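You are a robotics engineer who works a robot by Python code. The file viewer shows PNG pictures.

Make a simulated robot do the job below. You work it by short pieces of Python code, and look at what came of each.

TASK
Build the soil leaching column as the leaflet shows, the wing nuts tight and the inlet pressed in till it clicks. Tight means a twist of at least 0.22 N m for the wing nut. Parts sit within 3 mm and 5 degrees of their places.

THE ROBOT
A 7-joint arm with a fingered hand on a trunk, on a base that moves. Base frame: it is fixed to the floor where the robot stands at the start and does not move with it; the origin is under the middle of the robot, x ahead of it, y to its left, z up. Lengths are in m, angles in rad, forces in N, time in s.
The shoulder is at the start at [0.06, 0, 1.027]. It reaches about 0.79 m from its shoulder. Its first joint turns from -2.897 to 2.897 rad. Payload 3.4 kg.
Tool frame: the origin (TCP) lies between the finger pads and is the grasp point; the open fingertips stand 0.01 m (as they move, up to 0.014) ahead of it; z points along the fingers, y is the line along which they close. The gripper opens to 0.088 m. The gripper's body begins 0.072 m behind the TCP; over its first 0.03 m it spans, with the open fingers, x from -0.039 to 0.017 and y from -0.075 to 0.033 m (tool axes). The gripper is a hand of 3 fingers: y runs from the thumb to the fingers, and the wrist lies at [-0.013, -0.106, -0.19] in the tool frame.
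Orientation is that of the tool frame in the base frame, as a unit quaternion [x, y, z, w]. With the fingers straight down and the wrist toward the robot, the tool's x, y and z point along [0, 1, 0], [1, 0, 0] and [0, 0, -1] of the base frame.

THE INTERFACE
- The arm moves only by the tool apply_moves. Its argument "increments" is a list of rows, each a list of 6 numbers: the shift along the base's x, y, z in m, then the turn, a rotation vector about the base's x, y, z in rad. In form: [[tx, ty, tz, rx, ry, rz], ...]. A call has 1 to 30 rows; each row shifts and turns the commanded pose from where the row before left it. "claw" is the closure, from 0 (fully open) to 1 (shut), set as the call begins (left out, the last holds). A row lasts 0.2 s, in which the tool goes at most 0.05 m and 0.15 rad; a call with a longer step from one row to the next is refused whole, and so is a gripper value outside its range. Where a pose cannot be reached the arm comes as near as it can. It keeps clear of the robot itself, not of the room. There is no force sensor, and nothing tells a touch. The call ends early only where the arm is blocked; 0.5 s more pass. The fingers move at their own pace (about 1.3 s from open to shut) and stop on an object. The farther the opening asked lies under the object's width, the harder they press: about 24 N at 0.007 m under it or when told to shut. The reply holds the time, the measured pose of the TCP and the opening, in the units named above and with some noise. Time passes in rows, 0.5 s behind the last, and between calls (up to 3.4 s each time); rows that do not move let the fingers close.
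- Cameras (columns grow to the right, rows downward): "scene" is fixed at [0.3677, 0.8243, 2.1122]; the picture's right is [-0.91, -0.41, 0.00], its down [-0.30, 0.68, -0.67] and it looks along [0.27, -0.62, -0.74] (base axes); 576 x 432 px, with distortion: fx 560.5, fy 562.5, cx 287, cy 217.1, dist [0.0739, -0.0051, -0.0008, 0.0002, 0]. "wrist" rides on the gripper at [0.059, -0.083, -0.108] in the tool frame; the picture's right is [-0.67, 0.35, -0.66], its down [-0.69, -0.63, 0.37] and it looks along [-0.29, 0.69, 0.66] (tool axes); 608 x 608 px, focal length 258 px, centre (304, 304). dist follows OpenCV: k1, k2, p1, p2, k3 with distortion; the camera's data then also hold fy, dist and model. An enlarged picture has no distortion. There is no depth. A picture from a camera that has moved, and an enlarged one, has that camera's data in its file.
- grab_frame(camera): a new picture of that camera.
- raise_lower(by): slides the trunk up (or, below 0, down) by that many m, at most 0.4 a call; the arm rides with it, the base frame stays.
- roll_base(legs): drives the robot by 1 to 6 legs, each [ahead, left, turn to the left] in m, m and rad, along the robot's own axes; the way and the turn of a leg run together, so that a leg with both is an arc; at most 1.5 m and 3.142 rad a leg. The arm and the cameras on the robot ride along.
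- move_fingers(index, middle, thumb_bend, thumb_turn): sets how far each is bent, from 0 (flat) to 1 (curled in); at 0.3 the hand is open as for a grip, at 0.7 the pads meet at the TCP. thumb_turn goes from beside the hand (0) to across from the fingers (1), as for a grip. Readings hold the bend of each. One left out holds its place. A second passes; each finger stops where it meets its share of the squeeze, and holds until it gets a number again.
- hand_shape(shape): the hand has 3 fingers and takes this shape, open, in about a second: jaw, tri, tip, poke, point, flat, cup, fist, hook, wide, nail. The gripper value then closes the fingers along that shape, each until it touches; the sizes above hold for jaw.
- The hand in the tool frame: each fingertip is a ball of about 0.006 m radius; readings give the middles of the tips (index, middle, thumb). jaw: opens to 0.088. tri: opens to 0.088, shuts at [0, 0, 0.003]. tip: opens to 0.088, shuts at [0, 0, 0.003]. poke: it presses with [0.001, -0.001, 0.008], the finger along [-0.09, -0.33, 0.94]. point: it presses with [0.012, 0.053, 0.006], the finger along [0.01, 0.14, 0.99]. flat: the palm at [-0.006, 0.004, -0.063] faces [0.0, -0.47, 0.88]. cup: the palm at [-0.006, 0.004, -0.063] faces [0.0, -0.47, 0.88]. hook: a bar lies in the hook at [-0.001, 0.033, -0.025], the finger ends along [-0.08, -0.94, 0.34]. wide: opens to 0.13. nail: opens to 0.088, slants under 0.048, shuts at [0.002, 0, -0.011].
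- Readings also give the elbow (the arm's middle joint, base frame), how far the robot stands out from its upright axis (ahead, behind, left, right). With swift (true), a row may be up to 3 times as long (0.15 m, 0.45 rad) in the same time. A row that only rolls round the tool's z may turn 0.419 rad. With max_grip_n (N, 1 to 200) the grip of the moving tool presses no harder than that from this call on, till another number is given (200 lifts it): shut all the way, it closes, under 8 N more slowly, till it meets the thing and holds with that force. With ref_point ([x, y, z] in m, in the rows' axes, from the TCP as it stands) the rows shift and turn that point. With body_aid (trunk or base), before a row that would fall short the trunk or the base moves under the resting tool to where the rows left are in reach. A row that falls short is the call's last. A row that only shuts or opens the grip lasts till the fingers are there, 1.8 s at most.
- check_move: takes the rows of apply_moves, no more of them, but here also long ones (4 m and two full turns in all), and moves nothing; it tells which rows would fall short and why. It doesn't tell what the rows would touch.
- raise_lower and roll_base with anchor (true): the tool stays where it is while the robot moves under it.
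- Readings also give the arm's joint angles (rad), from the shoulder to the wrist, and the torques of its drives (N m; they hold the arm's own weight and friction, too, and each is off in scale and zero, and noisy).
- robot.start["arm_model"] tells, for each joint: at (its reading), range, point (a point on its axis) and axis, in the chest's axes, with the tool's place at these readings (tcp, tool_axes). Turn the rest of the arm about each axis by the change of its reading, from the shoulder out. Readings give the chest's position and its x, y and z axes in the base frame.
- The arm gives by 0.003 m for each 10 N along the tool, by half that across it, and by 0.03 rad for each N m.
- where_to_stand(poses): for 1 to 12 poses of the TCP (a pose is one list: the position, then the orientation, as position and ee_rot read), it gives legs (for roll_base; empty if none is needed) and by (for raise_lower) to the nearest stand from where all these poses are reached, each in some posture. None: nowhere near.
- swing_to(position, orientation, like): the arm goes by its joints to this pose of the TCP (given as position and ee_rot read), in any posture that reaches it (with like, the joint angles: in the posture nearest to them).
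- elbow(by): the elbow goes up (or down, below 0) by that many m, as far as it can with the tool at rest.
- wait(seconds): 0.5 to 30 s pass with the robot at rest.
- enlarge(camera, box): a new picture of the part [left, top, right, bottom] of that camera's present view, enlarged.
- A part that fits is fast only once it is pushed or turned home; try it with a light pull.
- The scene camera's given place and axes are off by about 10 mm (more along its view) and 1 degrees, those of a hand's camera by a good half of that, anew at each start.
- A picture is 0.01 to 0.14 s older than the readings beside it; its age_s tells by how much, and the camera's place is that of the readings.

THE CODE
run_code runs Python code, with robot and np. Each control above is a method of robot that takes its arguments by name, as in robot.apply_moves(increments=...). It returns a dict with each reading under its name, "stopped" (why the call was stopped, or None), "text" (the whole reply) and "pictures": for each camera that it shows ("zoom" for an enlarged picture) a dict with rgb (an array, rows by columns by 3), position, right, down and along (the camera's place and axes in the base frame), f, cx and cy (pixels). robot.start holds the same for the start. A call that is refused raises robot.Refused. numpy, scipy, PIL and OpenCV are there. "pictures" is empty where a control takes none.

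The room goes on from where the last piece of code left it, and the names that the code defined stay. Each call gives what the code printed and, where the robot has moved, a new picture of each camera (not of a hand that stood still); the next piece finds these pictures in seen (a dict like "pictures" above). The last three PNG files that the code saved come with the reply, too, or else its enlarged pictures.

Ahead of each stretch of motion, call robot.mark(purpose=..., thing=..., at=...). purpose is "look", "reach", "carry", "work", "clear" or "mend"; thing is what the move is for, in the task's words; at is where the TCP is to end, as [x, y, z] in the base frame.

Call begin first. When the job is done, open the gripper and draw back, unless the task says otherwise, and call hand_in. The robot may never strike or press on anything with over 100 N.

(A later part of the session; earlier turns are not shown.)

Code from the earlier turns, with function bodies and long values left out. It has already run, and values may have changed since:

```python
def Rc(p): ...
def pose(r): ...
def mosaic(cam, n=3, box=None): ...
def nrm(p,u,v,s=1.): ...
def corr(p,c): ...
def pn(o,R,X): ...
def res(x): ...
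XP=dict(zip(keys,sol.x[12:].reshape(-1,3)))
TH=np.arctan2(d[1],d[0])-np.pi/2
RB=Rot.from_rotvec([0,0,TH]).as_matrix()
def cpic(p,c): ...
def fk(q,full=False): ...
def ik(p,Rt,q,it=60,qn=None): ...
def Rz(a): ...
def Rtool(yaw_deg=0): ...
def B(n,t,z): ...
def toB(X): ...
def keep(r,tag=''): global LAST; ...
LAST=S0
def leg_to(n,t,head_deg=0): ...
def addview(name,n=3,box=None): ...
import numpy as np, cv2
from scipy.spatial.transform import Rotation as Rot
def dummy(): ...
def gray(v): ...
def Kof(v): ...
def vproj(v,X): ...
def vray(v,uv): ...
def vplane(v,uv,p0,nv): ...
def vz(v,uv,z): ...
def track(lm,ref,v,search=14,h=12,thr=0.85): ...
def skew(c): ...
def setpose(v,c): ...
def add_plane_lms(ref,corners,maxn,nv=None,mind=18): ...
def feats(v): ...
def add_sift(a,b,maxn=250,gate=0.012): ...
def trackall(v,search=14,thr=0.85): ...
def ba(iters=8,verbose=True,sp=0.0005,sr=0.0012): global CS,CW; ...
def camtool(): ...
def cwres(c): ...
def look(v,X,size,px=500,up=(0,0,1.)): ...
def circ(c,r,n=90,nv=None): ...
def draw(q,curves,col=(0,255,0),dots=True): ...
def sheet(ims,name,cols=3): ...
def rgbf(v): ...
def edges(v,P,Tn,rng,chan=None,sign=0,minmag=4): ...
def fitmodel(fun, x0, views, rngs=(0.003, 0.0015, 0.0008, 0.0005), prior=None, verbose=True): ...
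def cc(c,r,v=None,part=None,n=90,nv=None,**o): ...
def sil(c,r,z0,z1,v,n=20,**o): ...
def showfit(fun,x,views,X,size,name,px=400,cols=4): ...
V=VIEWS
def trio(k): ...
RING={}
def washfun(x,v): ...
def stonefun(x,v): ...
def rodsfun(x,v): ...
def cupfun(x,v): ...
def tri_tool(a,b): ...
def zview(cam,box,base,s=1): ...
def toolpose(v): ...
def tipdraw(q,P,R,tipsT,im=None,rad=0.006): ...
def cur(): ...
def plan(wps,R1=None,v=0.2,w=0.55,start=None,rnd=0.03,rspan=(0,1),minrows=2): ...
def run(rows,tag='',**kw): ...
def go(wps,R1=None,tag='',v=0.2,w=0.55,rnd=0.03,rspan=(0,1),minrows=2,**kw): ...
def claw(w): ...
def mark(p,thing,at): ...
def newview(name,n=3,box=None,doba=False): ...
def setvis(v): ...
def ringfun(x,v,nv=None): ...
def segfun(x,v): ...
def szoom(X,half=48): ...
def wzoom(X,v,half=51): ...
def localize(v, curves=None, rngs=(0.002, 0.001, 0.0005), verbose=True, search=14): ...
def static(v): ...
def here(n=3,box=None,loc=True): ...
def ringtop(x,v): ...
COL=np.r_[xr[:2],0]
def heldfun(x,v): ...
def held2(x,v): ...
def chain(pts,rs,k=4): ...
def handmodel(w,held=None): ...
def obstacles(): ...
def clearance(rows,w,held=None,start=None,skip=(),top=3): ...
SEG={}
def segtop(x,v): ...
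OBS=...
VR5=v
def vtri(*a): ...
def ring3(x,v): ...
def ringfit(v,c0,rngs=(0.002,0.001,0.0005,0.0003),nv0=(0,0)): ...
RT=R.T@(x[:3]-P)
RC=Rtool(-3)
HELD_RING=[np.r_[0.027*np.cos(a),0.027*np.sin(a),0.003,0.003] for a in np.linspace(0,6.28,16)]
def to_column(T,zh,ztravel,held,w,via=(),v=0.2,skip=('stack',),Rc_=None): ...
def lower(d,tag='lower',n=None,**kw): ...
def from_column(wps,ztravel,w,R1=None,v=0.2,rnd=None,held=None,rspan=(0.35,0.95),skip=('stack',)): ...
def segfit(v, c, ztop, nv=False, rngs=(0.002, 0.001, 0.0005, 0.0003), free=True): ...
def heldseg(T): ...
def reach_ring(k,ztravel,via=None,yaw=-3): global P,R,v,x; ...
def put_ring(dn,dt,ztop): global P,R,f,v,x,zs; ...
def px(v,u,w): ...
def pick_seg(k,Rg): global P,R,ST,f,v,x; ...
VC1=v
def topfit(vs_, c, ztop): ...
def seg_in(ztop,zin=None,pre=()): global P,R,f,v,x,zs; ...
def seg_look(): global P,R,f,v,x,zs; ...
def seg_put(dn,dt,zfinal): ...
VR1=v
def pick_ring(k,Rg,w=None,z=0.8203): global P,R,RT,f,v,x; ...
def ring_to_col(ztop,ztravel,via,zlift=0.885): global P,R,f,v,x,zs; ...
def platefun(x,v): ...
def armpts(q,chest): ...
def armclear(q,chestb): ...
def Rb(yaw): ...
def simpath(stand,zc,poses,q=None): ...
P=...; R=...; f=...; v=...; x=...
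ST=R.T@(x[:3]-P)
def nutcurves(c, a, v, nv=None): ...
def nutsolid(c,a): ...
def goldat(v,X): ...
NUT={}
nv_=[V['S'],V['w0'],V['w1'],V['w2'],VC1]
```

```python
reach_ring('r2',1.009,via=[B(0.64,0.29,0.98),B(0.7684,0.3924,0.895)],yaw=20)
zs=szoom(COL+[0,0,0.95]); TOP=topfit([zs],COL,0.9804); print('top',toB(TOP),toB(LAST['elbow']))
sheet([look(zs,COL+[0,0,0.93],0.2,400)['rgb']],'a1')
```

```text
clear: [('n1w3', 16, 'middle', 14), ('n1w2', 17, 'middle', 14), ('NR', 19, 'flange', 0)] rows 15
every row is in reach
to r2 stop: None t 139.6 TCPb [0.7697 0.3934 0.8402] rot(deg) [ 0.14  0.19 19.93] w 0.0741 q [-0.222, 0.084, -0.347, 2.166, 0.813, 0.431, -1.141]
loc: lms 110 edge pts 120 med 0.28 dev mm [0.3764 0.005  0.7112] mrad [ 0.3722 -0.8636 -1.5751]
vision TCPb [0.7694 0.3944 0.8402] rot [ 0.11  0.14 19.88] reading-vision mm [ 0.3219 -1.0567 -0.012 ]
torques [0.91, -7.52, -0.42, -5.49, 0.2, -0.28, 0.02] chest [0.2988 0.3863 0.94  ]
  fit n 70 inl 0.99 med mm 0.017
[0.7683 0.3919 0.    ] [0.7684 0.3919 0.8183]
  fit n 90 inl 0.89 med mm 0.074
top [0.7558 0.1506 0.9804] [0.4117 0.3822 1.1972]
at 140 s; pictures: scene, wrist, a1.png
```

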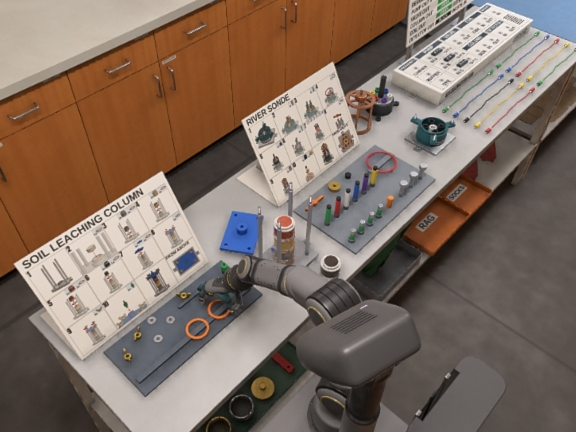

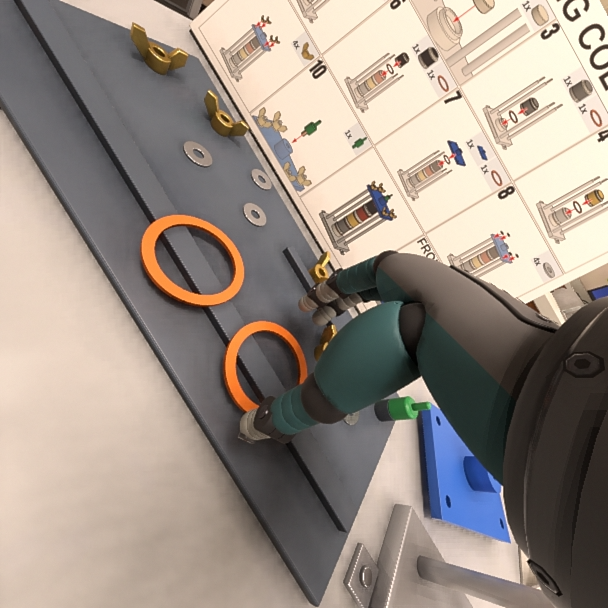

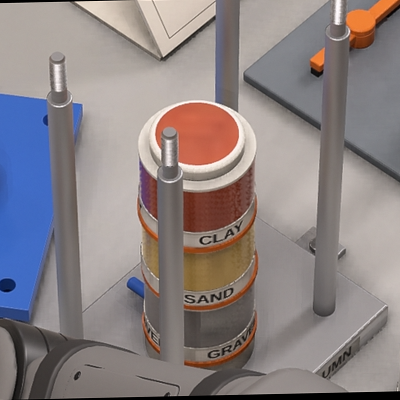

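```python
def ring_to_col(ztop,ztravel,via,zlift=0.885):
    global x,v,P,R,f,zs
    P,R=cur(); p=toB(P); tg=np.r_[TOP[:2],0]-RC@RT; tg[2]=ztop+0.011; g=toB(tg)
    rows=plan([B(p[0]-0.003,p[1],zlift)]+list(via)+[B(0.632,g[1],ztravel),B(g[0],g[1],ztop+0.027),tg],RC,v=0.17,rnd=[0.035]+[0.08]*len(via)+[0.04,0.014],rspan=(0.08,0.55))
    d=clearance(rows,0.06,HELD_RING,skip=('stack',)); print(robot.check_move(increments=rows[:30].tolist())['text'].split('\n')[0])
    if d>0.004:
        mark('carry','sealing ring',tg-[0,0,0.013])
        r=run(np.r_[rows,np.zeros((1,6))],'to col')
        v=here(); P,R=cur(); zs=szoom(P)
        x,f=ringfit([v,zs],P+R@RT); print('ring',toB(x[:3]),toB(np.r_[x[3:],1]),R.T@(x[:3]-P),'target',toB(TOP))
        sheet([draw(look(a,P-[0,0,0.01],0.11,400),[c[0][::3] for c in f(x,a)]+[circ(TOP,0.0203,40)]) for a in (v,zs)],'a1')
if pick_ring('r2',Rtool(20),0.069,0.8203):
    ring_to_col(0.9804,1.009,[B(0.64,0.29,0.975)])
```

```text
down stop: None t 141.0 TCPb [0.7685 0.3899 0.8202] rot(deg) [ 0.2   0.28 19.77] w 0.0713 q [-0.183, 0.131, -0.325, 2.19, 0.967, 0.401, -1.306]
close stop: None t 142.4 TCPb [0.7685 0.3902 0.8204] rot(deg) [ 0.2   0.28 19.77] w 0.0542 q [-0.183, 0.131, -0.325, 2.19, 0.965, 0.401, -1.306]
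[[0.0051, 0.0338, 0.0031], [-0.0091, 0.0331, 0.0026], [0.0002, -0.0337, 0.0023]] [0.32, -8.17, -0.44, -5.49, 0.16, -0.16, 0.04]
loc: lms 99 edge pts 113 med 0.37 dev mm [-0.5094  0.5518 -0.159 ] mrad [-0.9999 -0.1481 -0.9068]
vision TCPb [0.7679 0.3905 0.8193] rot [ 0.14  0.13 19.83] reading-vision mm [ 0.5853 -0.2738  1.0585]
torques [0.32, -8.17, -0.44, -5.49, 0.16, -0.16, 0.04] chest [0.2989 0.3863 0.94  ]
  fit n 165 inl 0.85 med mm 0.045
[0.7685 0.3921 0.8193] [-0.0109  0.0059] [0.0013 0.0012 0.    ]
clear: [('n1w3', 11, 'middle', 0), ('n1w2', 11, 'middle', 0), ('n1', 13, 'middle', 0)] rows 17
every row is in reach
to col stop: None t 146.6 TCPb [0.7556 0.1483 0.9906] rot(deg) [-0.07 -0.09 -2.63] w 0.0525 q [-0.044, 0.182, -0.827, 1.593, 0.653, 0.99, -0.951]
loc: lms 75 edge pts 138 med 0.38 dev mm [0.6564 0.8454 0.8705] mrad [-0.6562 -0.9992  0.9218]
vision TCPb [0.7556 0.149  0.9908] rot [-0.18 -0.04 -2.58] reading-vision mm [ 0.0518 -0.6259 -0.2368]
torques [-0.31, -8.27, -0.92, -6.29, 0.21, -0.26, 0.08] chest [0.2988 0.386  0.94  ]
  fit n 315 inl 0.65 med mm 0.094
ring [0.7575 0.1506 0.9924] [-0.0813  0.152   1.    ] [ 0.0017  0.0019 -0.0016] target [0.7558 0.1506 0.9804]
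at 147 s; pictures: scene, wrist, a1.png
```

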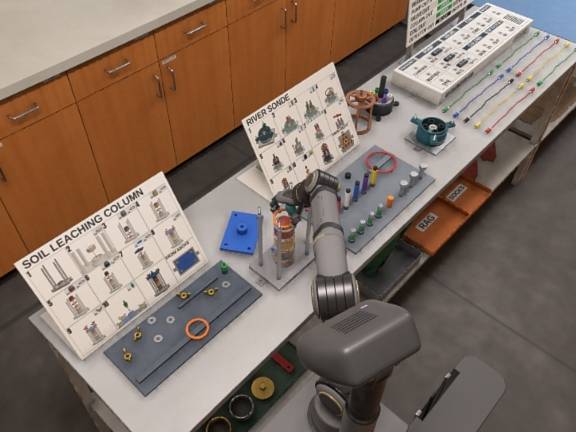

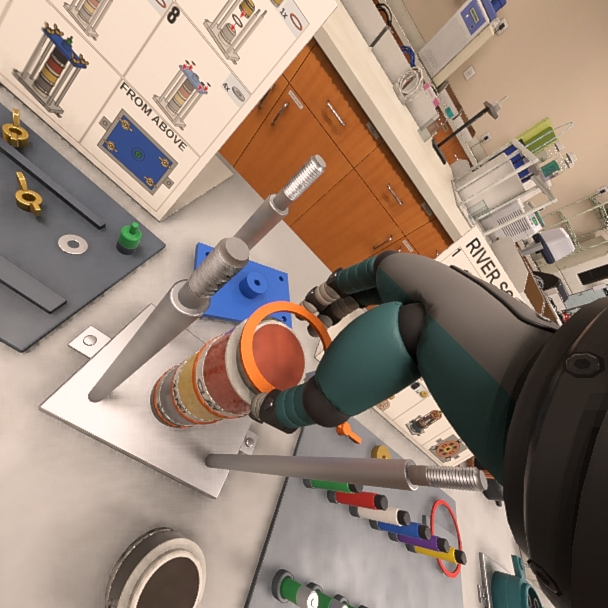

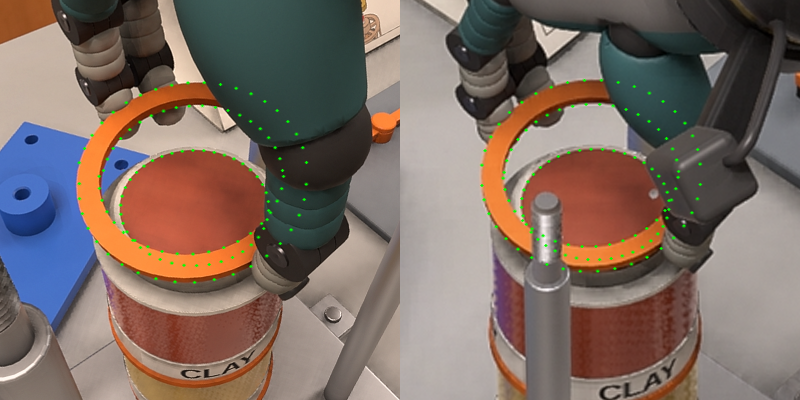

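```python
x,f=ringfit([v,zs],x[:3],nv0=x[3:],rngs=(0.002,0.0015,0.001,0.0007,0.0005,0.0003)); print('ring',toB(x[:3]),toB(np.r_[x[3:],1]))
x,f=ringfit([v,zs],x[:3],nv0=x[3:],rngs=(0.001,0.0007,0.0005,0.0003)); print('ring',toB(x[:3]),toB(np.r_[x[3:],1]))
sheet([draw(look(a,P,0.085,600),[c[0][::2] for c in f(x,a)]) for a in (v,zs)],'a1')
def level_target(c,nv,ctarget):
    P,R=cur(); nv=np.array(nv)/np.linalg.norm(nv); ax=np.cross(nv,[0,0,1.]); Rr=Rot.from_rotvec(ax/np.linalg.norm(ax)*np.arccos(nv[2])).as_matrix()
    return np.array(ctarget)+Rr@(P-c),Rr@R
P1,R1=level_target(x[:3],np.r_[x[3:],1],np.r_[TOP[:2],0.9804+0.0065])
rows=plan([P1],R1,v=0.03,w=0.25); clearance(rows,0.06,skip=('stack',)); print(toB(P1),rows.sum(0))
```

```text
fit n 314 inl 0.65 med mm 0.103
ring [0.7575 0.1506 0.9924] [-0.082   0.1524  1.    ]
  fit n 314 inl 0.66 med mm 0.096
ring [0.7575 0.1506 0.9924] [-0.0817  0.1527  1.    ]
clear: [('FR', 12, 'palm', 5), ('NR', 18, 'palm', 5), ('FL', 36, 'index', 0)] rows 6
[0.7538 0.1492 0.9853] [-0.0016  0.0008 -0.0055  0.1688  0.0302 -0.    ]
at 147 s; pictures: a1.png
```

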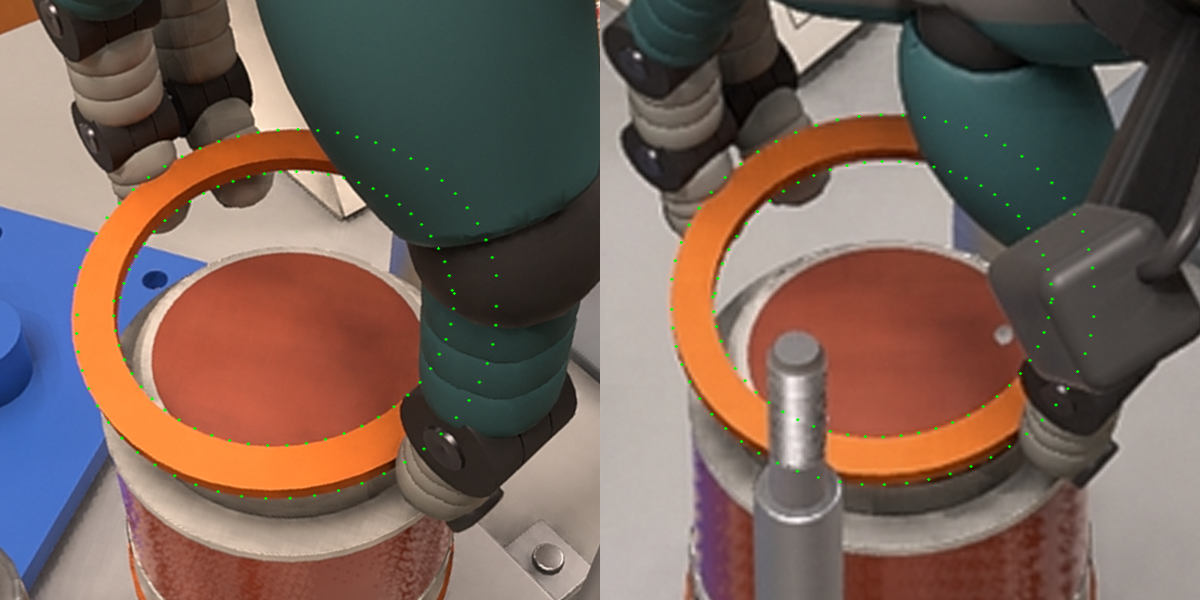

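```python
RT=R.T@(x[:3]-P)
r=run(np.r_[rows,np.zeros((1,6))],'level')
v=here(); P,R=cur(); zs=szoom(P)
x,f=ringfit([v,zs],P+R@RT,rngs=(0.002,0.0015,0.001,0.0005,0.0003)); print('ring',toB(x[:3]),toB(np.r_[x[3:],1]),R.T@(x[:3]-P),'target',toB(TOP))
sheet([draw(look(a,P,0.1,450),[c[0][::3] for c in f(x,a)]+[circ(TOP,0.0203,40)]) for a in (v,zs)],'a1')
```

```text
level stop: None t 148.3 TCPb [0.7532 0.149  0.9878] rot(deg) [ 8.56  4.56 -2.68] w 0.0524 q [0.077, 0.321, -0.812, 1.456, 0.771, 1.215, -0.93]
loc: lms 78 edge pts 154 med 0.29 dev mm [ 0.508   0.4334 -0.1598] mrad [-0.091   2.341   0.0748]
vision TCPb [0.7529 0.1493 0.9863] rot [ 8.4   4.52 -2.61] reading-vision mm [ 0.2976 -0.3047  1.4642]
torques [0.74, -9.13, -1.06, -6.59, 0.36, -0.14, -0.01] chest [0.2989 0.3859 0.94  ]
  fit n 349 inl 0.65 med mm 0.094
ring [0.7549 0.1507 0.9882] [-0.0042  0.016   1.    ] [ 0.0017  0.0018 -0.0017] target [0.7558 0.1506 0.9804]
at 148 s; pictures: scene, wrist, a1.png
```

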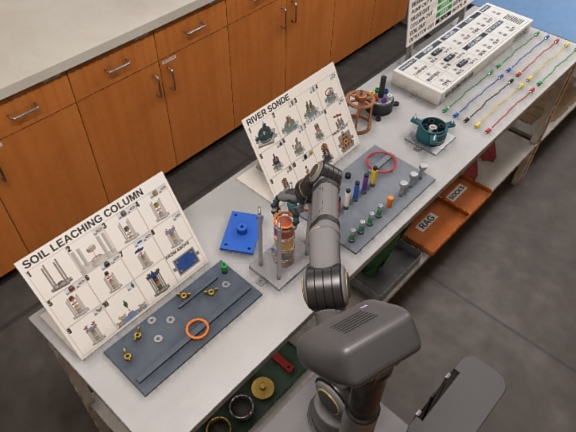

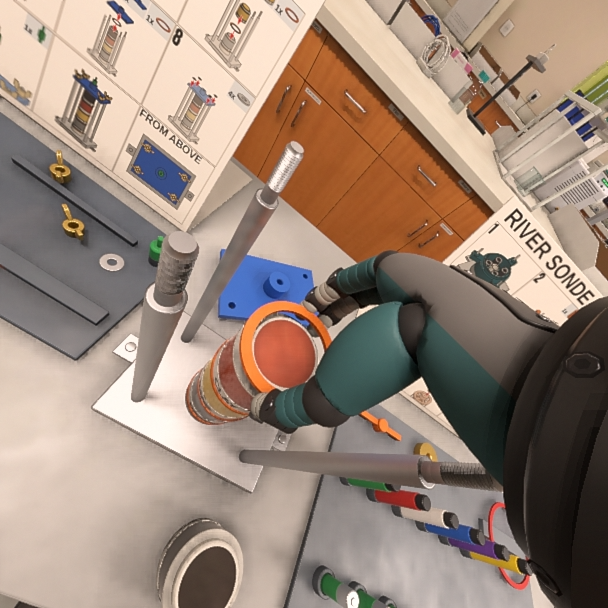

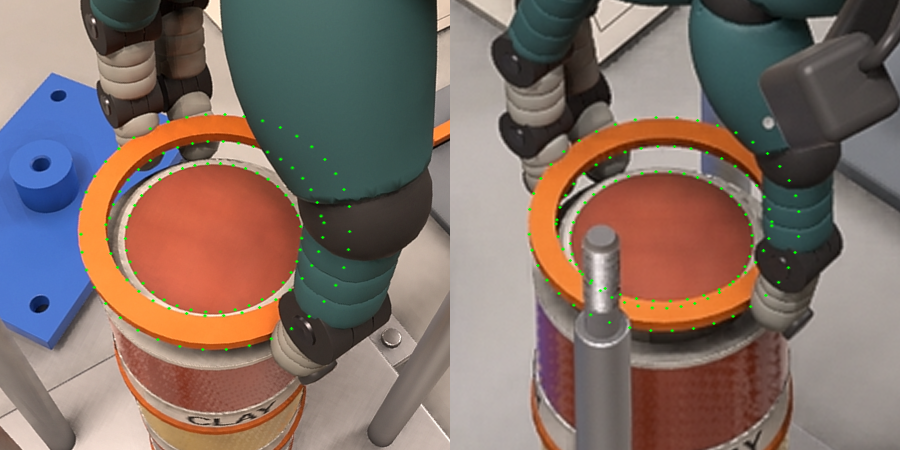

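```python
d=B(0.0009,0.0,-0.0075)
r=run([np.r_[d[:2]*a,d[2]*b,0,0,0] for a,b in ((0.7,0.2),(0.3,0.35),(0,0.3),(0,0.15))],'lower'); print(r['joint torques'])
v=here(); P,R=cur(); zs=szoom(P)
x,f=ringfit([v,zs],P+R@RT); print('ring',toB(x[:3]),toB(np.r_[x[3:],1]),R.T@(x[:3]-P))
if x[2]+0.024*np.hypot(*x[3:])-0.003<0.9797 and np.linalg.norm((x[:3]-TOP)[:2])<0.0013:
    mark('clear','sealing ring',P)
    r=run([[0]*6]*2,'open',claw=claw(0.076))
    v=here(); P,R=cur(); zs=szoom(P)
    x,f=ringfit([v,zs],np.r_[x[:2],0.9756],rngs=(0.003,0.002,0.001,0.0005,0.0003)); print('ring',toB(x[:3]),toB(np.r_[x[3:],1]))
    TOP=topfit([v,zs],TOP,0.9804); print(toB(TOP))
sheet([look(a,P-[0,0,0.01],0.1,400)['rgb'] for a in (v,zs)],'a1')
```

```text
lower stop: None t 149.4 TCPb [0.7536 0.1489 0.9798] rot(deg) [ 8.56  4.56 -2.68] w 0.0525 q [0.079, 0.323, -0.806, 1.477, 0.778, 1.194, -0.942]
[0.29, -7.87, -1.02, -4.74, 0.14, -0.13, -0.02]
loc: lms 76 edge pts 155 med 0.28 dev mm [-0.2422 -0.0883  0.583 ] mrad [ 0.8171 -0.6342  1.2656]
vision TCPb [0.7536 0.1494 0.9788] rot [ 8.42  4.5  -2.59] reading-vision mm [ 0.0091 -0.4297  1.0074]
torques [0.29, -7.87, -1.02, -4.74, 0.14, -0.13, -0.02] chest [0.2988 0.386  0.94  ]
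  fit n 345 inl 0.63 med mm 0.099
ring [0.7557 0.1508 0.9817] [ 0.0408 -0.0096  1.    ] [ 0.0019  0.0018 -0.0028]
at 149 s; pictures: scene, wrist, a1.png
```

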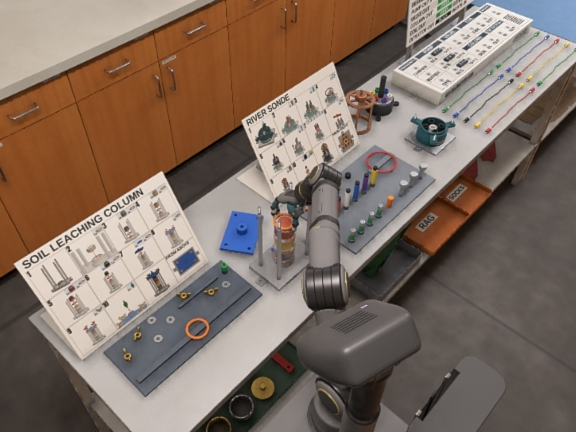

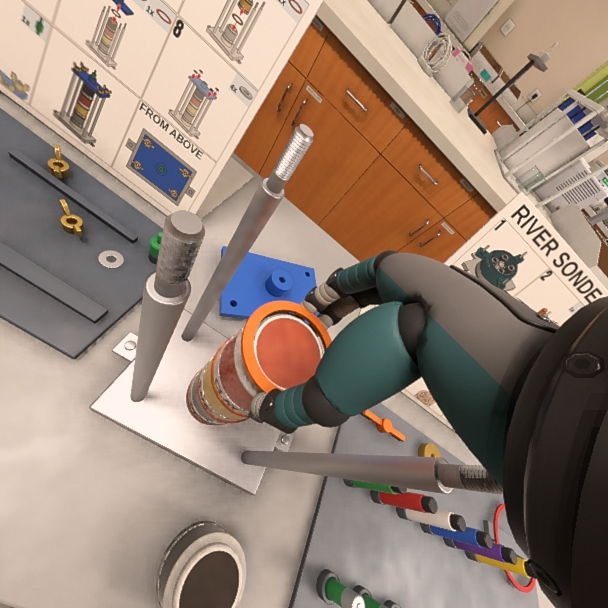

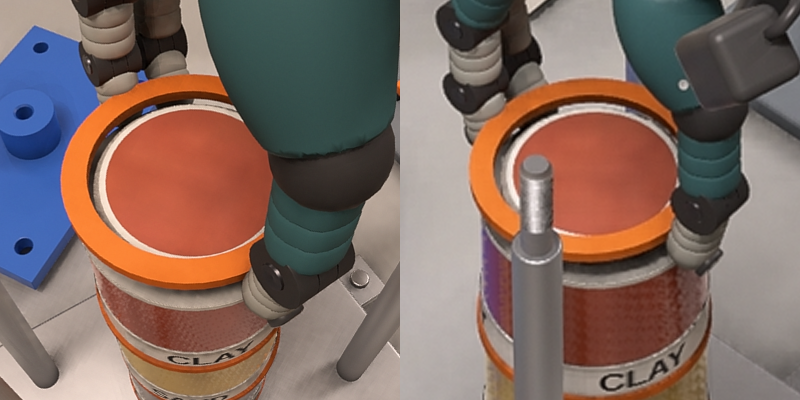

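```python
def topfit3(vs_,c,ztop):
    x=fitmodel(lambda x,v:[cc(x[:3],0.0203,v)],np.r_[c[:2],ztop],vs_,rngs=(0.001,0.0006,0.0004),prior=[.005,.005,.002]); return x
tp=topfit3([v,zs],TOP,0.9804); print(toB(tp))
d=(tp-x[:3])*[1,1,0]; print(toB(d))
d=B(*np.clip(toB(d)[:2]*1.3,-0.0015,0.0015),-0.0005)
r=run([np.r_[d*0.6,0,0,0],np.r_[d*0.4,0,0,0]],'shift')
mark('clear','sealing ring',P)
r=run([[0]*6]*2,'open',claw=claw(0.076))
v=here(); P,R=cur(); zs=szoom(P)
x,f=ringfit([v,zs],np.r_[x[:2],0.9756],rngs=(0.003,0.002,0.001,0.0005,0.0003)); print('ring',toB(x[:3]),toB(np.r_[x[3:],1]))
tp=topfit3([v,zs],TOP,0.9804); print(toB(tp))
sheet([look(a,P-[0,0,0.01],0.1,400)['rgb'] for a in (v,zs)],'a1')
```

```text
fit n 165 inl 0.28 med mm 0.409
[0.7526 0.153  0.9843]
[-0.0031  0.0022  0.    ]
shift stop: None t 150.2 TCPb [0.7526 0.1507 0.9778] rot(deg) [ 8.56  4.56 -2.68] w 0.0507 q [0.072, 0.314, -0.806, 1.491, 0.771, 1.189, -0.942]
open stop: None t 151.7 TCPb [0.7526 0.1507 0.9779] rot(deg) [ 8.56  4.56 -2.68] w 0.0738 q [0.072, 0.314, -0.806, 1.491, 0.771, 1.189, -0.944]
loc: lms 75 edge pts 161 med 0.26 dev mm [-0.1149  0.8627 -0.8298] mrad [ 0.8343 -0.5508  0.1621]
vision TCPb [0.7521 0.1508 0.9776] rot [ 8.45  4.55 -2.6 ] reading-vision mm [ 0.5863 -0.0786  0.3093]
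torques [0.3, -9.44, -1.14, -6.2, 0.32, -0.2, 0.03] chest [0.2989 0.3859 0.94  ]
  fit n 341 inl 0.58 med mm 0.108
ring [0.7538 0.1517 0.9788] [0.0391 0.117  1.    ]
  fit n 162 inl 0.4 med mm 0.26
[0.7512 0.1528 0.986 ]
at 152 s; pictures: scene, wrist, a1.png
```

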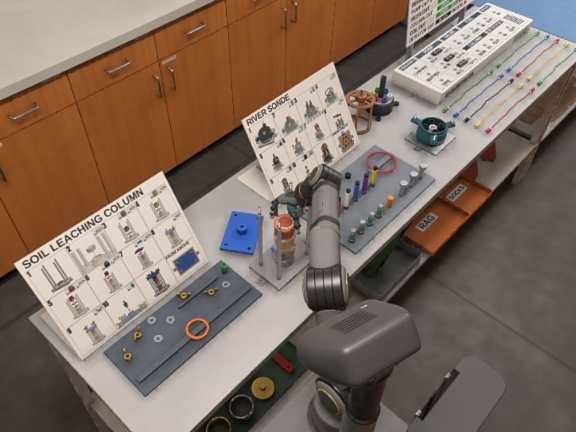

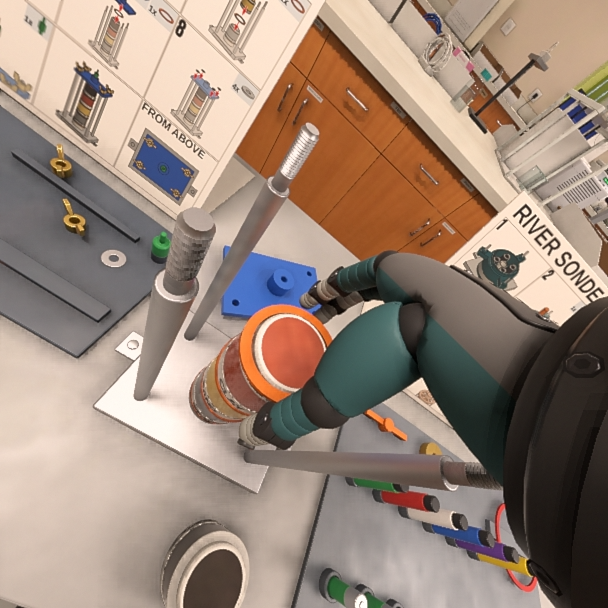

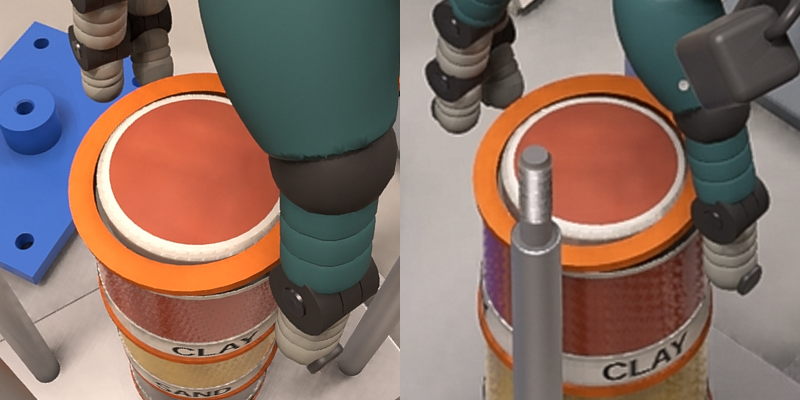

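```python
RED=[1,-1,0.]
def topfit(vs_,c,ztop,rngs=(0.002,0.001,0.0005,0.0003)):
    x=fitmodel(lambda x,v:[cc(np.r_[x[:2],ztop],x[2],v)],np.r_[c[:2],0.0203],vs_,rngs=rngs,prior=[.01,.01,.0003]); return np.r_[x[:2],ztop]
for a in (v,zs):
    x_=fitmodel(lambda x,v:[cc(np.r_[x[:2],0.9804],x[2],v,chan=RED)],np.r_[TOP[:2],0.0203],[a],rngs=(0.0015,0.001,0.0005,0.0003)); print(toB(np.r_[x_[:2],0]),x_[2])
    tp=np.r_[x_[:2],0.9804]
for zt in (0.8862,0.9333,0.9804):
    x_=fitmodel(lambda x,v:sil(np.r_[x[:2],0],0.0286,zt-0.04,zt-0.012,v,14)+[cc(np.r_[x[:2],zt-0.052],0.0292,v,1),cc(np.r_[x[:2],zt-0.0435],0.0292,v,1)],COL[:2],[v,zs],rngs=(0.0015,0.001,0.0005)); print(zt,toB(np.r_[x_,0]))
sheet([draw(look(a,tp,0.085,600),[c[0][::3] for c in f(x,a)]+[circ(tp,0.0203,40)]) for a in (v,zs)],'a1')
```

```text
fit n 67 inl 0.51 med mm 0.126
[0.7546 0.1503 0.    ] 0.021514551589030928
  fit n 81 inl 0.37 med mm 0.344
[0.7548 0.1505 0.    ] 0.0215279413310425
  fit n 206 inl 0.31 med mm 0.305
0.8862 [0.7547 0.1497 0.    ]
  fit n 216 inl 0.3 med mm 0.319
0.9333 [0.7542 0.1494 0.    ]
  fit n 186 inl 0.3 med mm 0.495
0.9804 [0.7548 0.1499 0.    ]
at 152 s; pictures: a1.png
```

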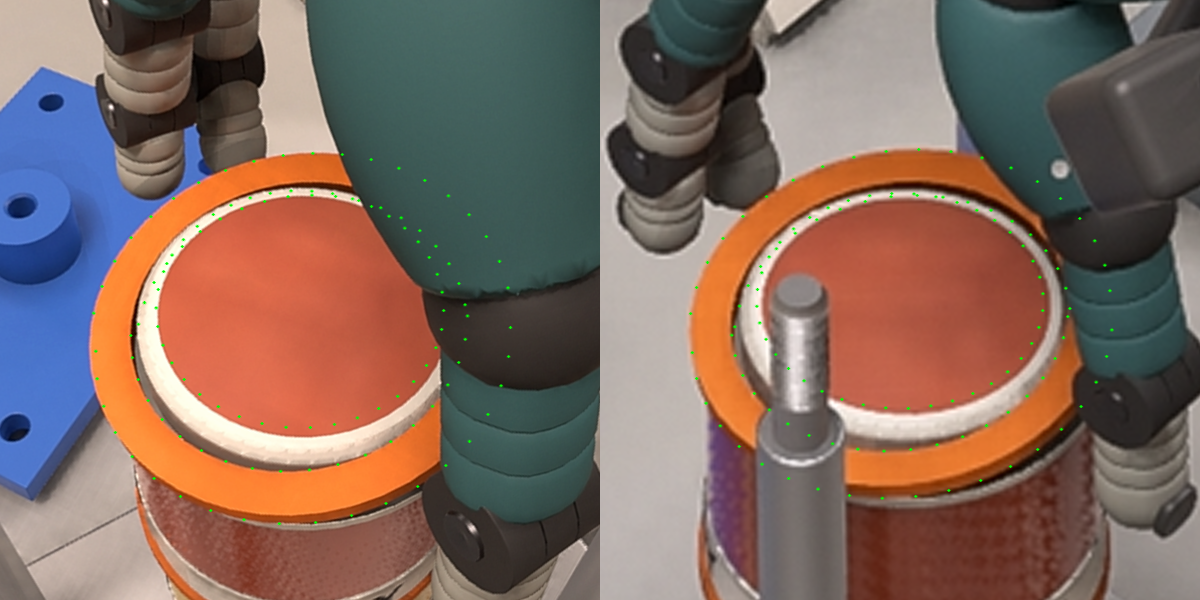

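```python
def topfit(vs_,c,ztop,rngs=(0.002,0.001,0.0005,0.0003)):
    x=fitmodel(lambda x,v:[cc(np.r_[x[:2],ztop],x[2],v,chan=[0,1,1.],sign=-1,minmag=10)],np.r_[c[:2],0.0203],vs_,rngs=rngs,prior=[.01,.01,.0003]); print('   r',x[2]); return np.r_[x[:2],ztop]
for a in ([v],[zs],[v,zs]):
    tp=topfit(a,tp,0.9804); print(toB(tp))
print('ring',toB(x[:3]),toB(np.r_[x[3:],1]))
sheet([draw(look(a,tp,0.085,450),[circ(tp,0.0203,40)]) for a in (v,zs)],'a1')
```

```text
fit n 71 inl 1.0 med mm 0.008
   r 0.020458498304542404
[0.7535 0.1507 0.9804]
  fit n 91 inl 0.96 med mm 0.016
   r 0.020396720969658496
[0.7535 0.1507 0.9804]
  fit n 159 inl 0.96 med mm 0.032
   r 0.020434746850509423
[0.7535 0.1507 0.9804]
ring [0.7538 0.1517 0.9788] [0.0391 0.117  1.    ]
at 152 s; pictures: a1.png
```

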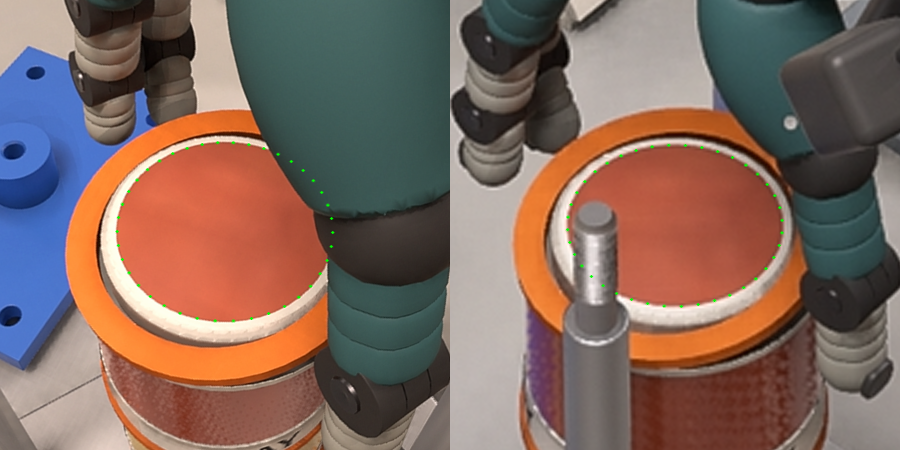

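```python
TOP=tp.copy()
Rg=RB@Rot.from_rotvec([0,np.radians(2),0]).as_matrix()@RB.T@RC
tg=np.r_[x[:2],0.9804]-Rg@[-0.001,0,0]
mark('mend','sealing ring',tg)
r=run(np.r_[plan([tg],Rg,v=0.03,w=0.3),np.zeros((1,6))],'level')
r=run([[0]*6],'close',claw=1.0,max_grip_n=4)
v=here(); P,R=cur(); zs=szoom(P)
x,f=ringfit([v,zs],x[:3],nv0=x[3:],rngs=(0.003,0.002,0.001,0.0005,0.0003)); print('ring',toB(x[:3]),toB(np.r_[x[3:],1]),R.T@(x[:3]-P))
TOP=topfit([v,zs],TOP,0.9804); print(toB(TOP))
sheet([look(a,P-[0,0,0.005],0.1,400)['rgb'] for a in (v,zs)],'a1')
```

```text
level stop: None t 153.1 TCPb [0.7539 0.1536 0.9805] rot(deg) [ 0.13  2.32 -3.2 ] w 0.0738 q [-0.056, 0.194, -0.822, 1.604, 0.62, 0.988, -0.915]
close stop: None t 154.4 TCPb [0.7534 0.1538 0.9803] rot(deg) [-0.03  2.29 -3.2 ] w 0.054 q [-0.058, 0.192, -0.822, 1.606, 0.616, 0.988, -0.915]
loc: lms 57 edge pts 149 med 0.24 dev mm [-0.0303  0.8341 -0.0033] mrad [ 1.1602  0.9554 -0.6969]
vision TCPb [0.7537 0.1535 0.9801] rot [-0.03  2.36 -3.11] reading-vision mm [-0.2535  0.2778  0.2239]
torques [0.1, -8.33, -0.88, -6.51, 0.31, -0.38, 0.05] chest [0.2988 0.386  0.94  ]
  fit n 253 inl 0.47 med mm 0.16
ring [0.7548 0.1509 0.9802] [0.007  0.0674 1.    ] [-0.0026  0.0012 -0.0002]
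  fit n 123 inl 0.95 med mm 0.035
   r 0.020389443465905897
[0.7544 0.1505 0.9804]
at 154 s; pictures: scene, wrist, a1.png
```

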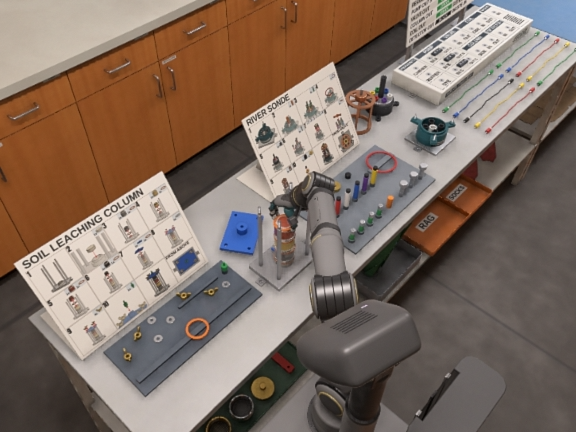

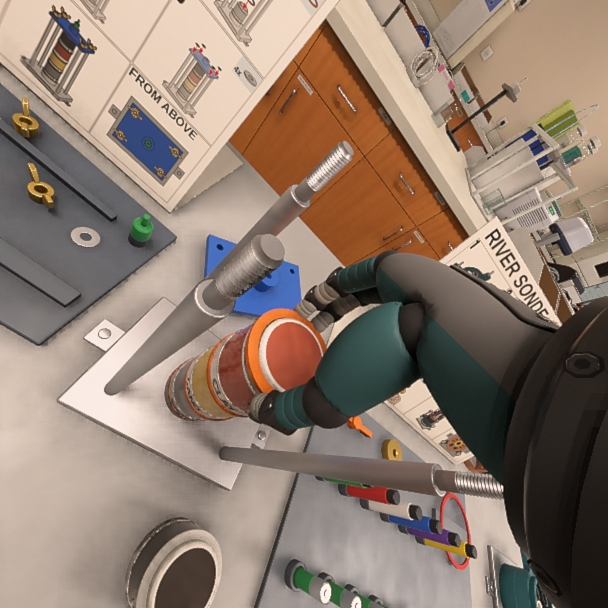

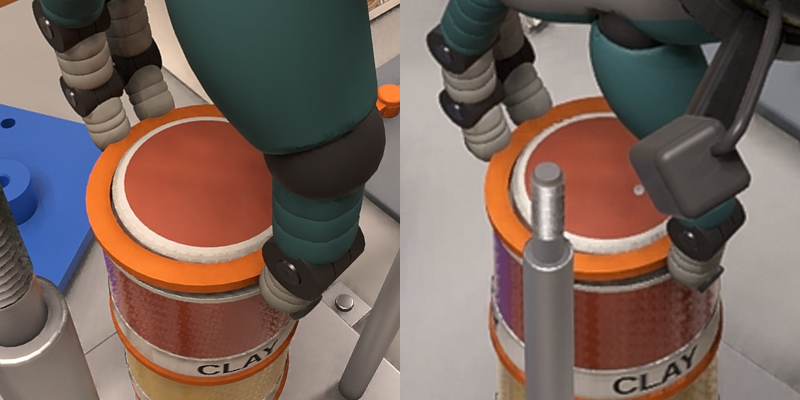

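```python
r=run([np.r_[B(0.0,-0.0007,-0.0003),0,0,0],np.r_[B(0,-0.0003,-0.0012),0,0,0],np.r_[B(0,0,-0.0013),0,0,0],np.r_[B(0,0,-0.0007),0,0,0]],'down'); print(r['joint torques'])
mark('clear','sealing ring',cur()[0])
r=run([[0]*6]*2,'open',claw=claw(0.078))
v=here(); P,R=cur(); zs=szoom(P)
x,f=ringfit([v,zs],np.r_[x[:2],0.9756],rngs=(0.003,0.002,0.001,0.0005,0.0003)); print('ring',toB(x[:3]),toB(np.r_[x[3:],1]))
TOP=topfit([v,zs],TOP,0.9804); print(toB(TOP))
sheet([look(a,P-[0,0,0.005],0.1,400)['rgb'] for a in (v,zs)],'a1')
```

```text
down stop: None t 155.5 TCPb [0.7528 0.152  0.9774] rot(deg) [-0.01  2.13 -3.1 ] w 0.0543 q [-0.051, 0.197, -0.82, 1.607, 0.627, 0.983, -0.923]
[1.01, -6.67, -0.78, -5.2, 0.16, -0.3, -0.02]
open stop: None t 157.1 TCPb [0.7537 0.153  0.9765] rot(deg) [-0.03  2.29 -3.2 ] w 0.0778 q [-0.051, 0.199, -0.82, 1.609, 0.627, 0.983, -0.923]
loc: lms 58 edge pts 134 med 0.24 dev mm [-1.0855 -0.1455 -0.7177] mrad [-0.94   -0.3712 -0.0516]
vision TCPb [0.7542 0.1523 0.977 ] rot [-0.04  2.36 -3.11] reading-vision mm [-0.5364  0.6825 -0.4673]
torques [0.29, -8.18, -0.92, -6.43, 0.25, -0.29, 0.05] chest [0.2989 0.386  0.94  ]
  fit n 255 inl 0.6 med mm 0.078
ring [0.7554 0.1493 0.9757] [ 0.0089 -0.0026  1.    ]
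  fit n 118 inl 0.92 med mm 0.041
   r 0.02040816444060789
[0.755  0.1496 0.9804]
at 157 s; pictures: scene, wrist, a1.png
```

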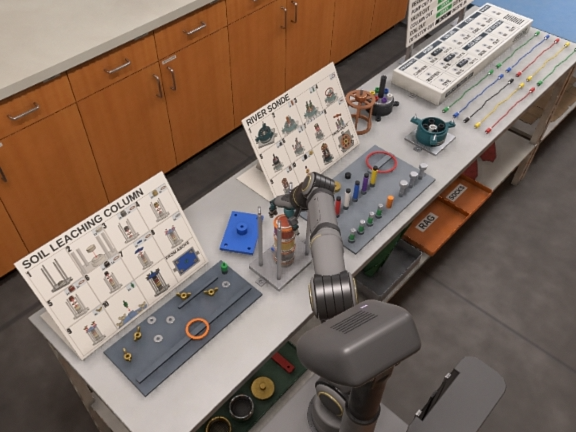

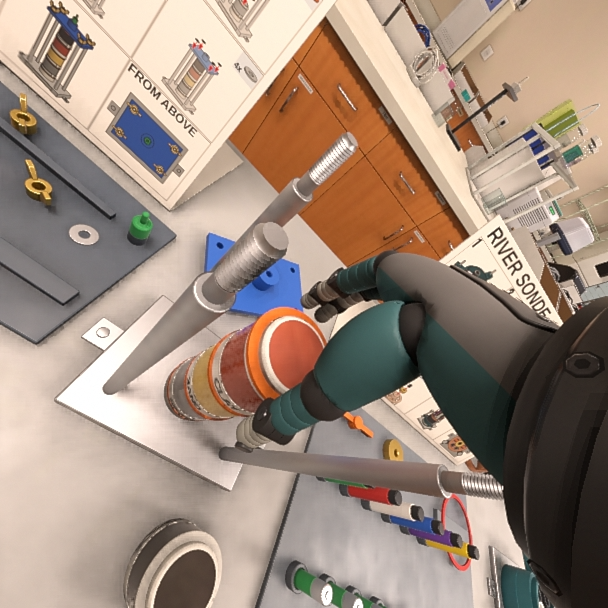

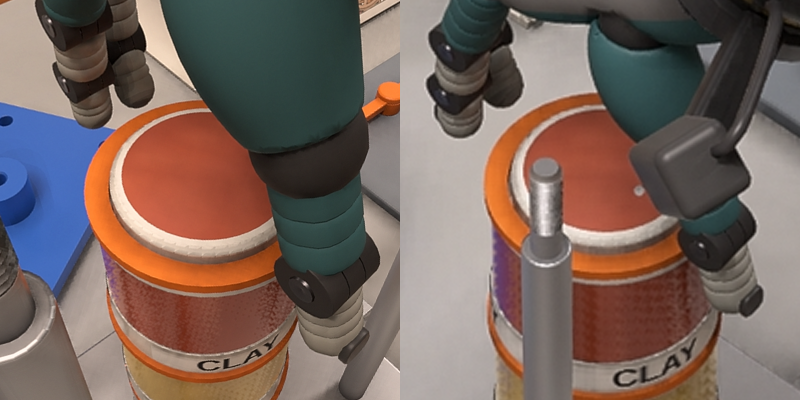

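```python
g=toB(SEG['topsoil']); tg=B(g[0],g[1]+0.001,0.874); p=toB(P)
rows=plan([B(p[0]-0.002,p[1],1.003),B(0.630,p[1]-0.002,1.005),B(g[0],g[1]+0.001,0.92),tg],RC,v=0.19,rnd=[0.016,0.035,0.03])
d=clearance(rows,0.078,skip=('stack',),top=4); clearance(rows[3:],0.078,start=(P+rows[:3,:3].sum(0),R)); print(robot.check_move(increments=rows.tolist())['text'].split('\n')[0])
if d>0.004:
    mark('reach','topsoil segment',B(g[0],g[1],0.836))
    r=run(np.r_[rows,np.zeros((1,6))],'to topsoil')
    v=here(); P,R=cur()
    x=topfit([v],SEG['topsoil'],0.8515); print(toB(x),g)
    sheet([draw(look(v,x,0.12,400),[circ(x,0.0204,40)])],'a1')
```

```text
clear: [('topsoil', 17, 'thumb', 9), ('NR', 23, 'middle', 6), ('FR', 26, 'palm', 0), ('FL', 33, 'index', 0)] rows 10
clear: [('stack', 10, 'index', 0), ('topsoil', 17, 'index', 6), ('NR', 23, 'middle', 3)] rows 7
every row is in reach
to topsoil stop: None t 159.6 TCPb [0.635  0.0836 0.8724] rot(deg) [ 0.03 -0.16 -3.04] w 0.0778 q [0.023, 0.284, -1.143, 1.983, 1.058, 0.984, -1.667]
loc: lms 57 edge pts 164 med 0.31 dev mm [-0.6425  0.3179  0.3838] mrad [1.8062 0.1537 1.5203]
vision TCPb [0.6344 0.0847 0.8729] rot [-0.09 -0.13 -2.97] reading-vision mm [ 0.6605 -1.0487 -0.4755]
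torques [0.73, -6.11, -1.17, -5.35, 0.35, -0.1, 0.0] chest [0.2987 0.3858 0.9401]
  fit n 93 inl 1.0 med mm 0.008
   r 0.020400814538657667
[0.6355 0.0852 0.8515] [0.6354 0.0851 0.7997]
at 160 s; pictures: scene, wrist, a1.png
```

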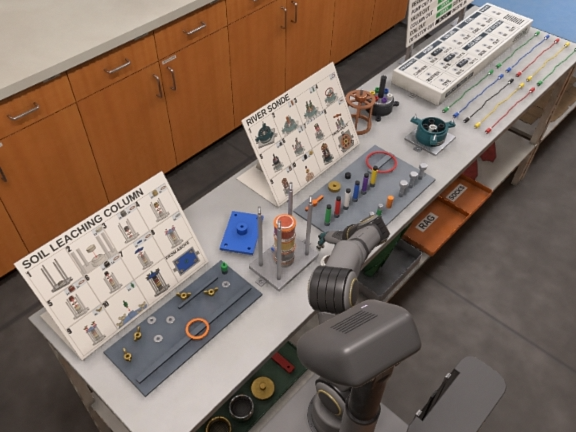

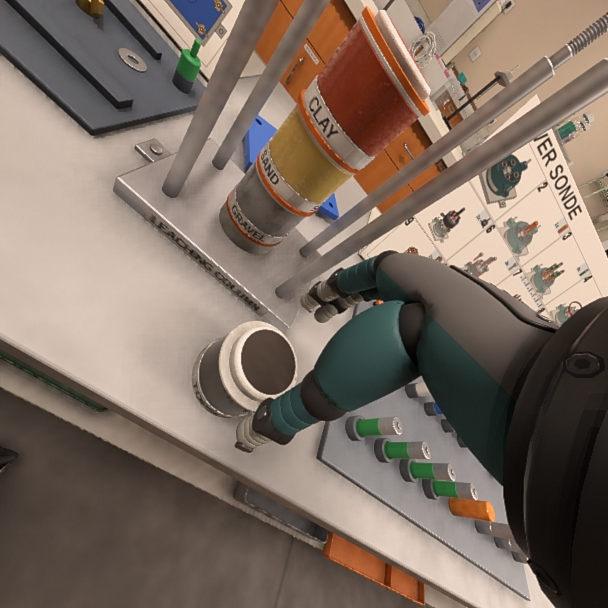

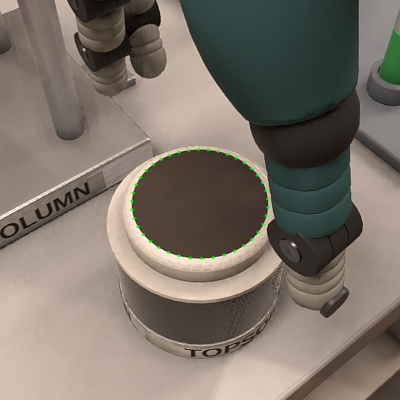

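```python
side=look(v,COL+[0,0,0.9],0.22,600)['rgb']
pick_seg('topsoil',RC)
mark('carry','topsoil segment',COL+[0,0,1.012])
p=toB(P)
seg_in(0.9804,pre=[B(p[0]-0.003,p[1],0.90),B(0.635,0.15,1.04)]) if False else None
tg=np.r_[TOP[:2],0.9804+0.005+0.0518]-RC@ST; g=toB(tg)
rows=plan([B(p[0]-0.003,p[1],0.90),B(0.632,g[1],g[2]+0.02),B(g[0],g[1],g[2]+0.017),tg],RC,v=0.16,rnd=[0.04,0.04,0.014])
OBS['stack']=(COL[:2],0.03,0.9805)
d=clearance(rows,0.058,[h for h in heldseg(ST)[1:]],top=4); print(robot.check_move(increments=rows.tolist())['text'].split('\n')[0])
if d>0.003:
    r=run(np.r_[rows,np.zeros((1,6))],'in'); seg_look()
sheet([side],'a2')
```

```text
down stop: None t 160.9 TCPb [0.6363 0.0865 0.8383] rot(deg) [ 0.03 -0.16 -3.04] w 0.0778 q [0.096, 0.354, -1.063, 2.037, 1.18, 0.948, -1.791]
close stop: None t 162.6 TCPb [0.6363 0.0868 0.8381] rot(deg) [-0.07 -0.09 -3.04] w 0.0501 q [0.096, 0.354, -1.063, 2.037, 1.18, 0.948, -1.791]
[[0.0049, 0.0298, 0.0024], [-0.0088, 0.0306, 0.0031], [0.0003, -0.0326, 0.0029]] [0.37, -7.37, -1.46, -5.48, 0.39, 0.01, 0.03]
loc: lms 65 edge pts 138 med 0.39 dev mm [-1.0265  0.3776 -0.6512] mrad [ 1.1489 -0.7033 -0.2906]
vision TCPb [0.6354 0.0874 0.8372] rot [-0.12 -0.11 -3.02] reading-vision mm [ 0.9598 -0.6151  0.8639]
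torques [0.37, -7.37, -1.46, -5.48, 0.39, 0.01, 0.03] chest [0.2987 0.3858 0.94  ]
  fit n 181 inl 0.48 med mm 0.162
[0.635  0.0851 0.8515] [-0.0004  0.0069] [-0.0023 -0.0002 -0.0143]
clear: [('stack', 5, 'held', 12), ('NL', 25, 'held', 9), ('NR', 26, 'held', 9), ('FR', 32, 'middle', 12)] rows 13
every row is in reach
in stop: None t 165.7 TCPb [0.7562 0.1509 1.0233] rot(deg) [ 0.    0.   -3.11] w 0.0495 q [-0.122, 0.19, -0.923, 1.494, 0.635, 1.084, -0.883]
loc: lms 93 edge pts 155 med 0.27 dev mm [0.5524 0.4343 0.4627] mrad [-0.1501  0.0679  0.8534]
vision TCPb [0.756  0.1521 1.0239] rot [-0.02  0.13 -3.1 ] reading-vision mm [ 0.1884 -1.1687 -0.6187]
torques [-0.28, -8.68, -1.04, -6.98, 0.31, -0.46, 0.05] chest [0.2989 0.3859 0.9401]
  fit n 382 inl 0.42 med mm 0.192
seg top [0.755  0.15   1.0379] tilt [0.0006 0.0023 1.    ] bottom [0.755  0.1499 0.9859] rigid [0.7556 0.1498 1.0382] target [0.755  0.1496 0.9804]
at 166 s; pictures: scene, wrist, a1.png, a2.png
```

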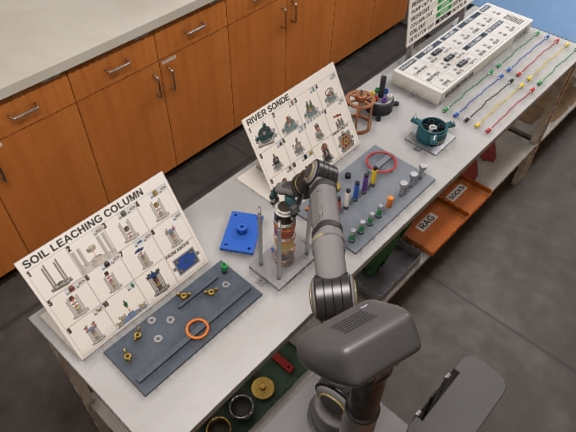

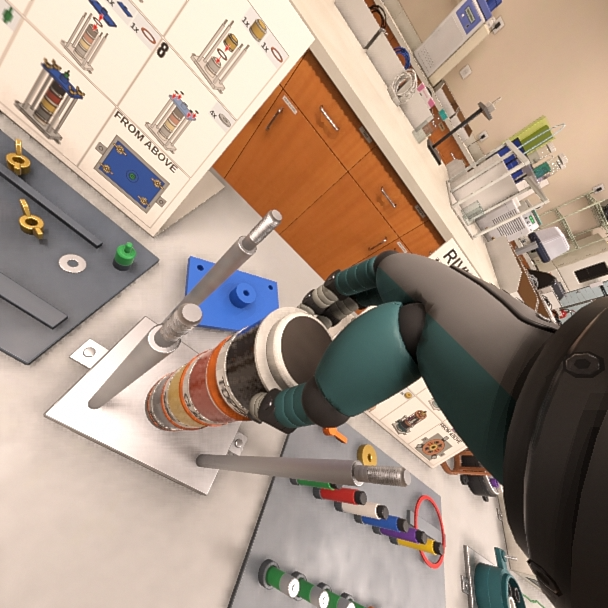

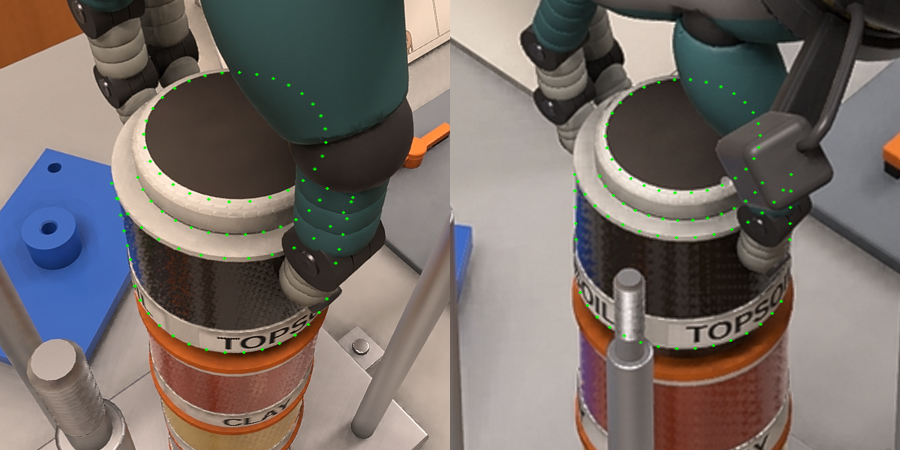

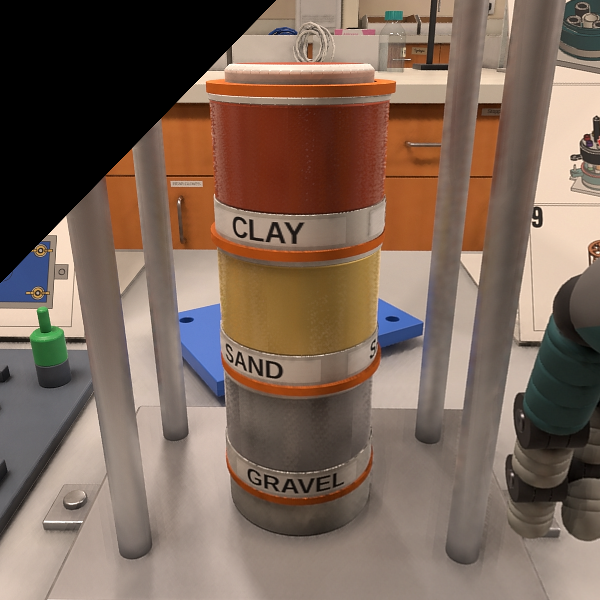

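```python
print(seg_put(-0.0002,0.0,1.0276))
```

```text
lower stop: None t 167.0 TCPb [0.7567 0.151  1.0142] rot(deg) [ 0.03 -0.16 -3.11] w 0.0492 q [-0.122, 0.188, -0.916, 1.531, 0.644, 1.051, -0.902]
[1.03, -6.46, -0.81, -6.17, 0.22, -0.28, -0.02]
loc: lms 87 edge pts 147 med 0.25 dev mm [ 0.3856 -0.0423 -0.5066] mrad [0.5841 0.0885 0.5644]
vision TCPb [0.7559 0.1519 1.0133] rot [-0.04  0.01 -3.13] reading-vision mm [ 0.7348 -0.8827  0.8702]
torques [1.03, -6.46, -0.81, -6.17, 0.22, -0.28, -0.02] chest [0.2988 0.386  0.9401]
  fit n 379 inl 0.41 med mm 0.212
seg top [0.7547 0.1502 1.0279] tilt [-0.0044  0.0173  1.    ] bottom [0.755  0.1493 0.9759] rigid [0.7556 0.1496 1.0276] target [0.755  0.1496 0.9804]
open stop: None t 168.4 TCPb [0.7556 0.1505 1.0111] rot(deg) [ 0.    0.   -3.11] w 0.0738 q [-0.12, 0.188, -0.916, 1.534, 0.644, 1.049, -0.904]
True
at 168 s; pictures: scene, wrist, a1.png
```

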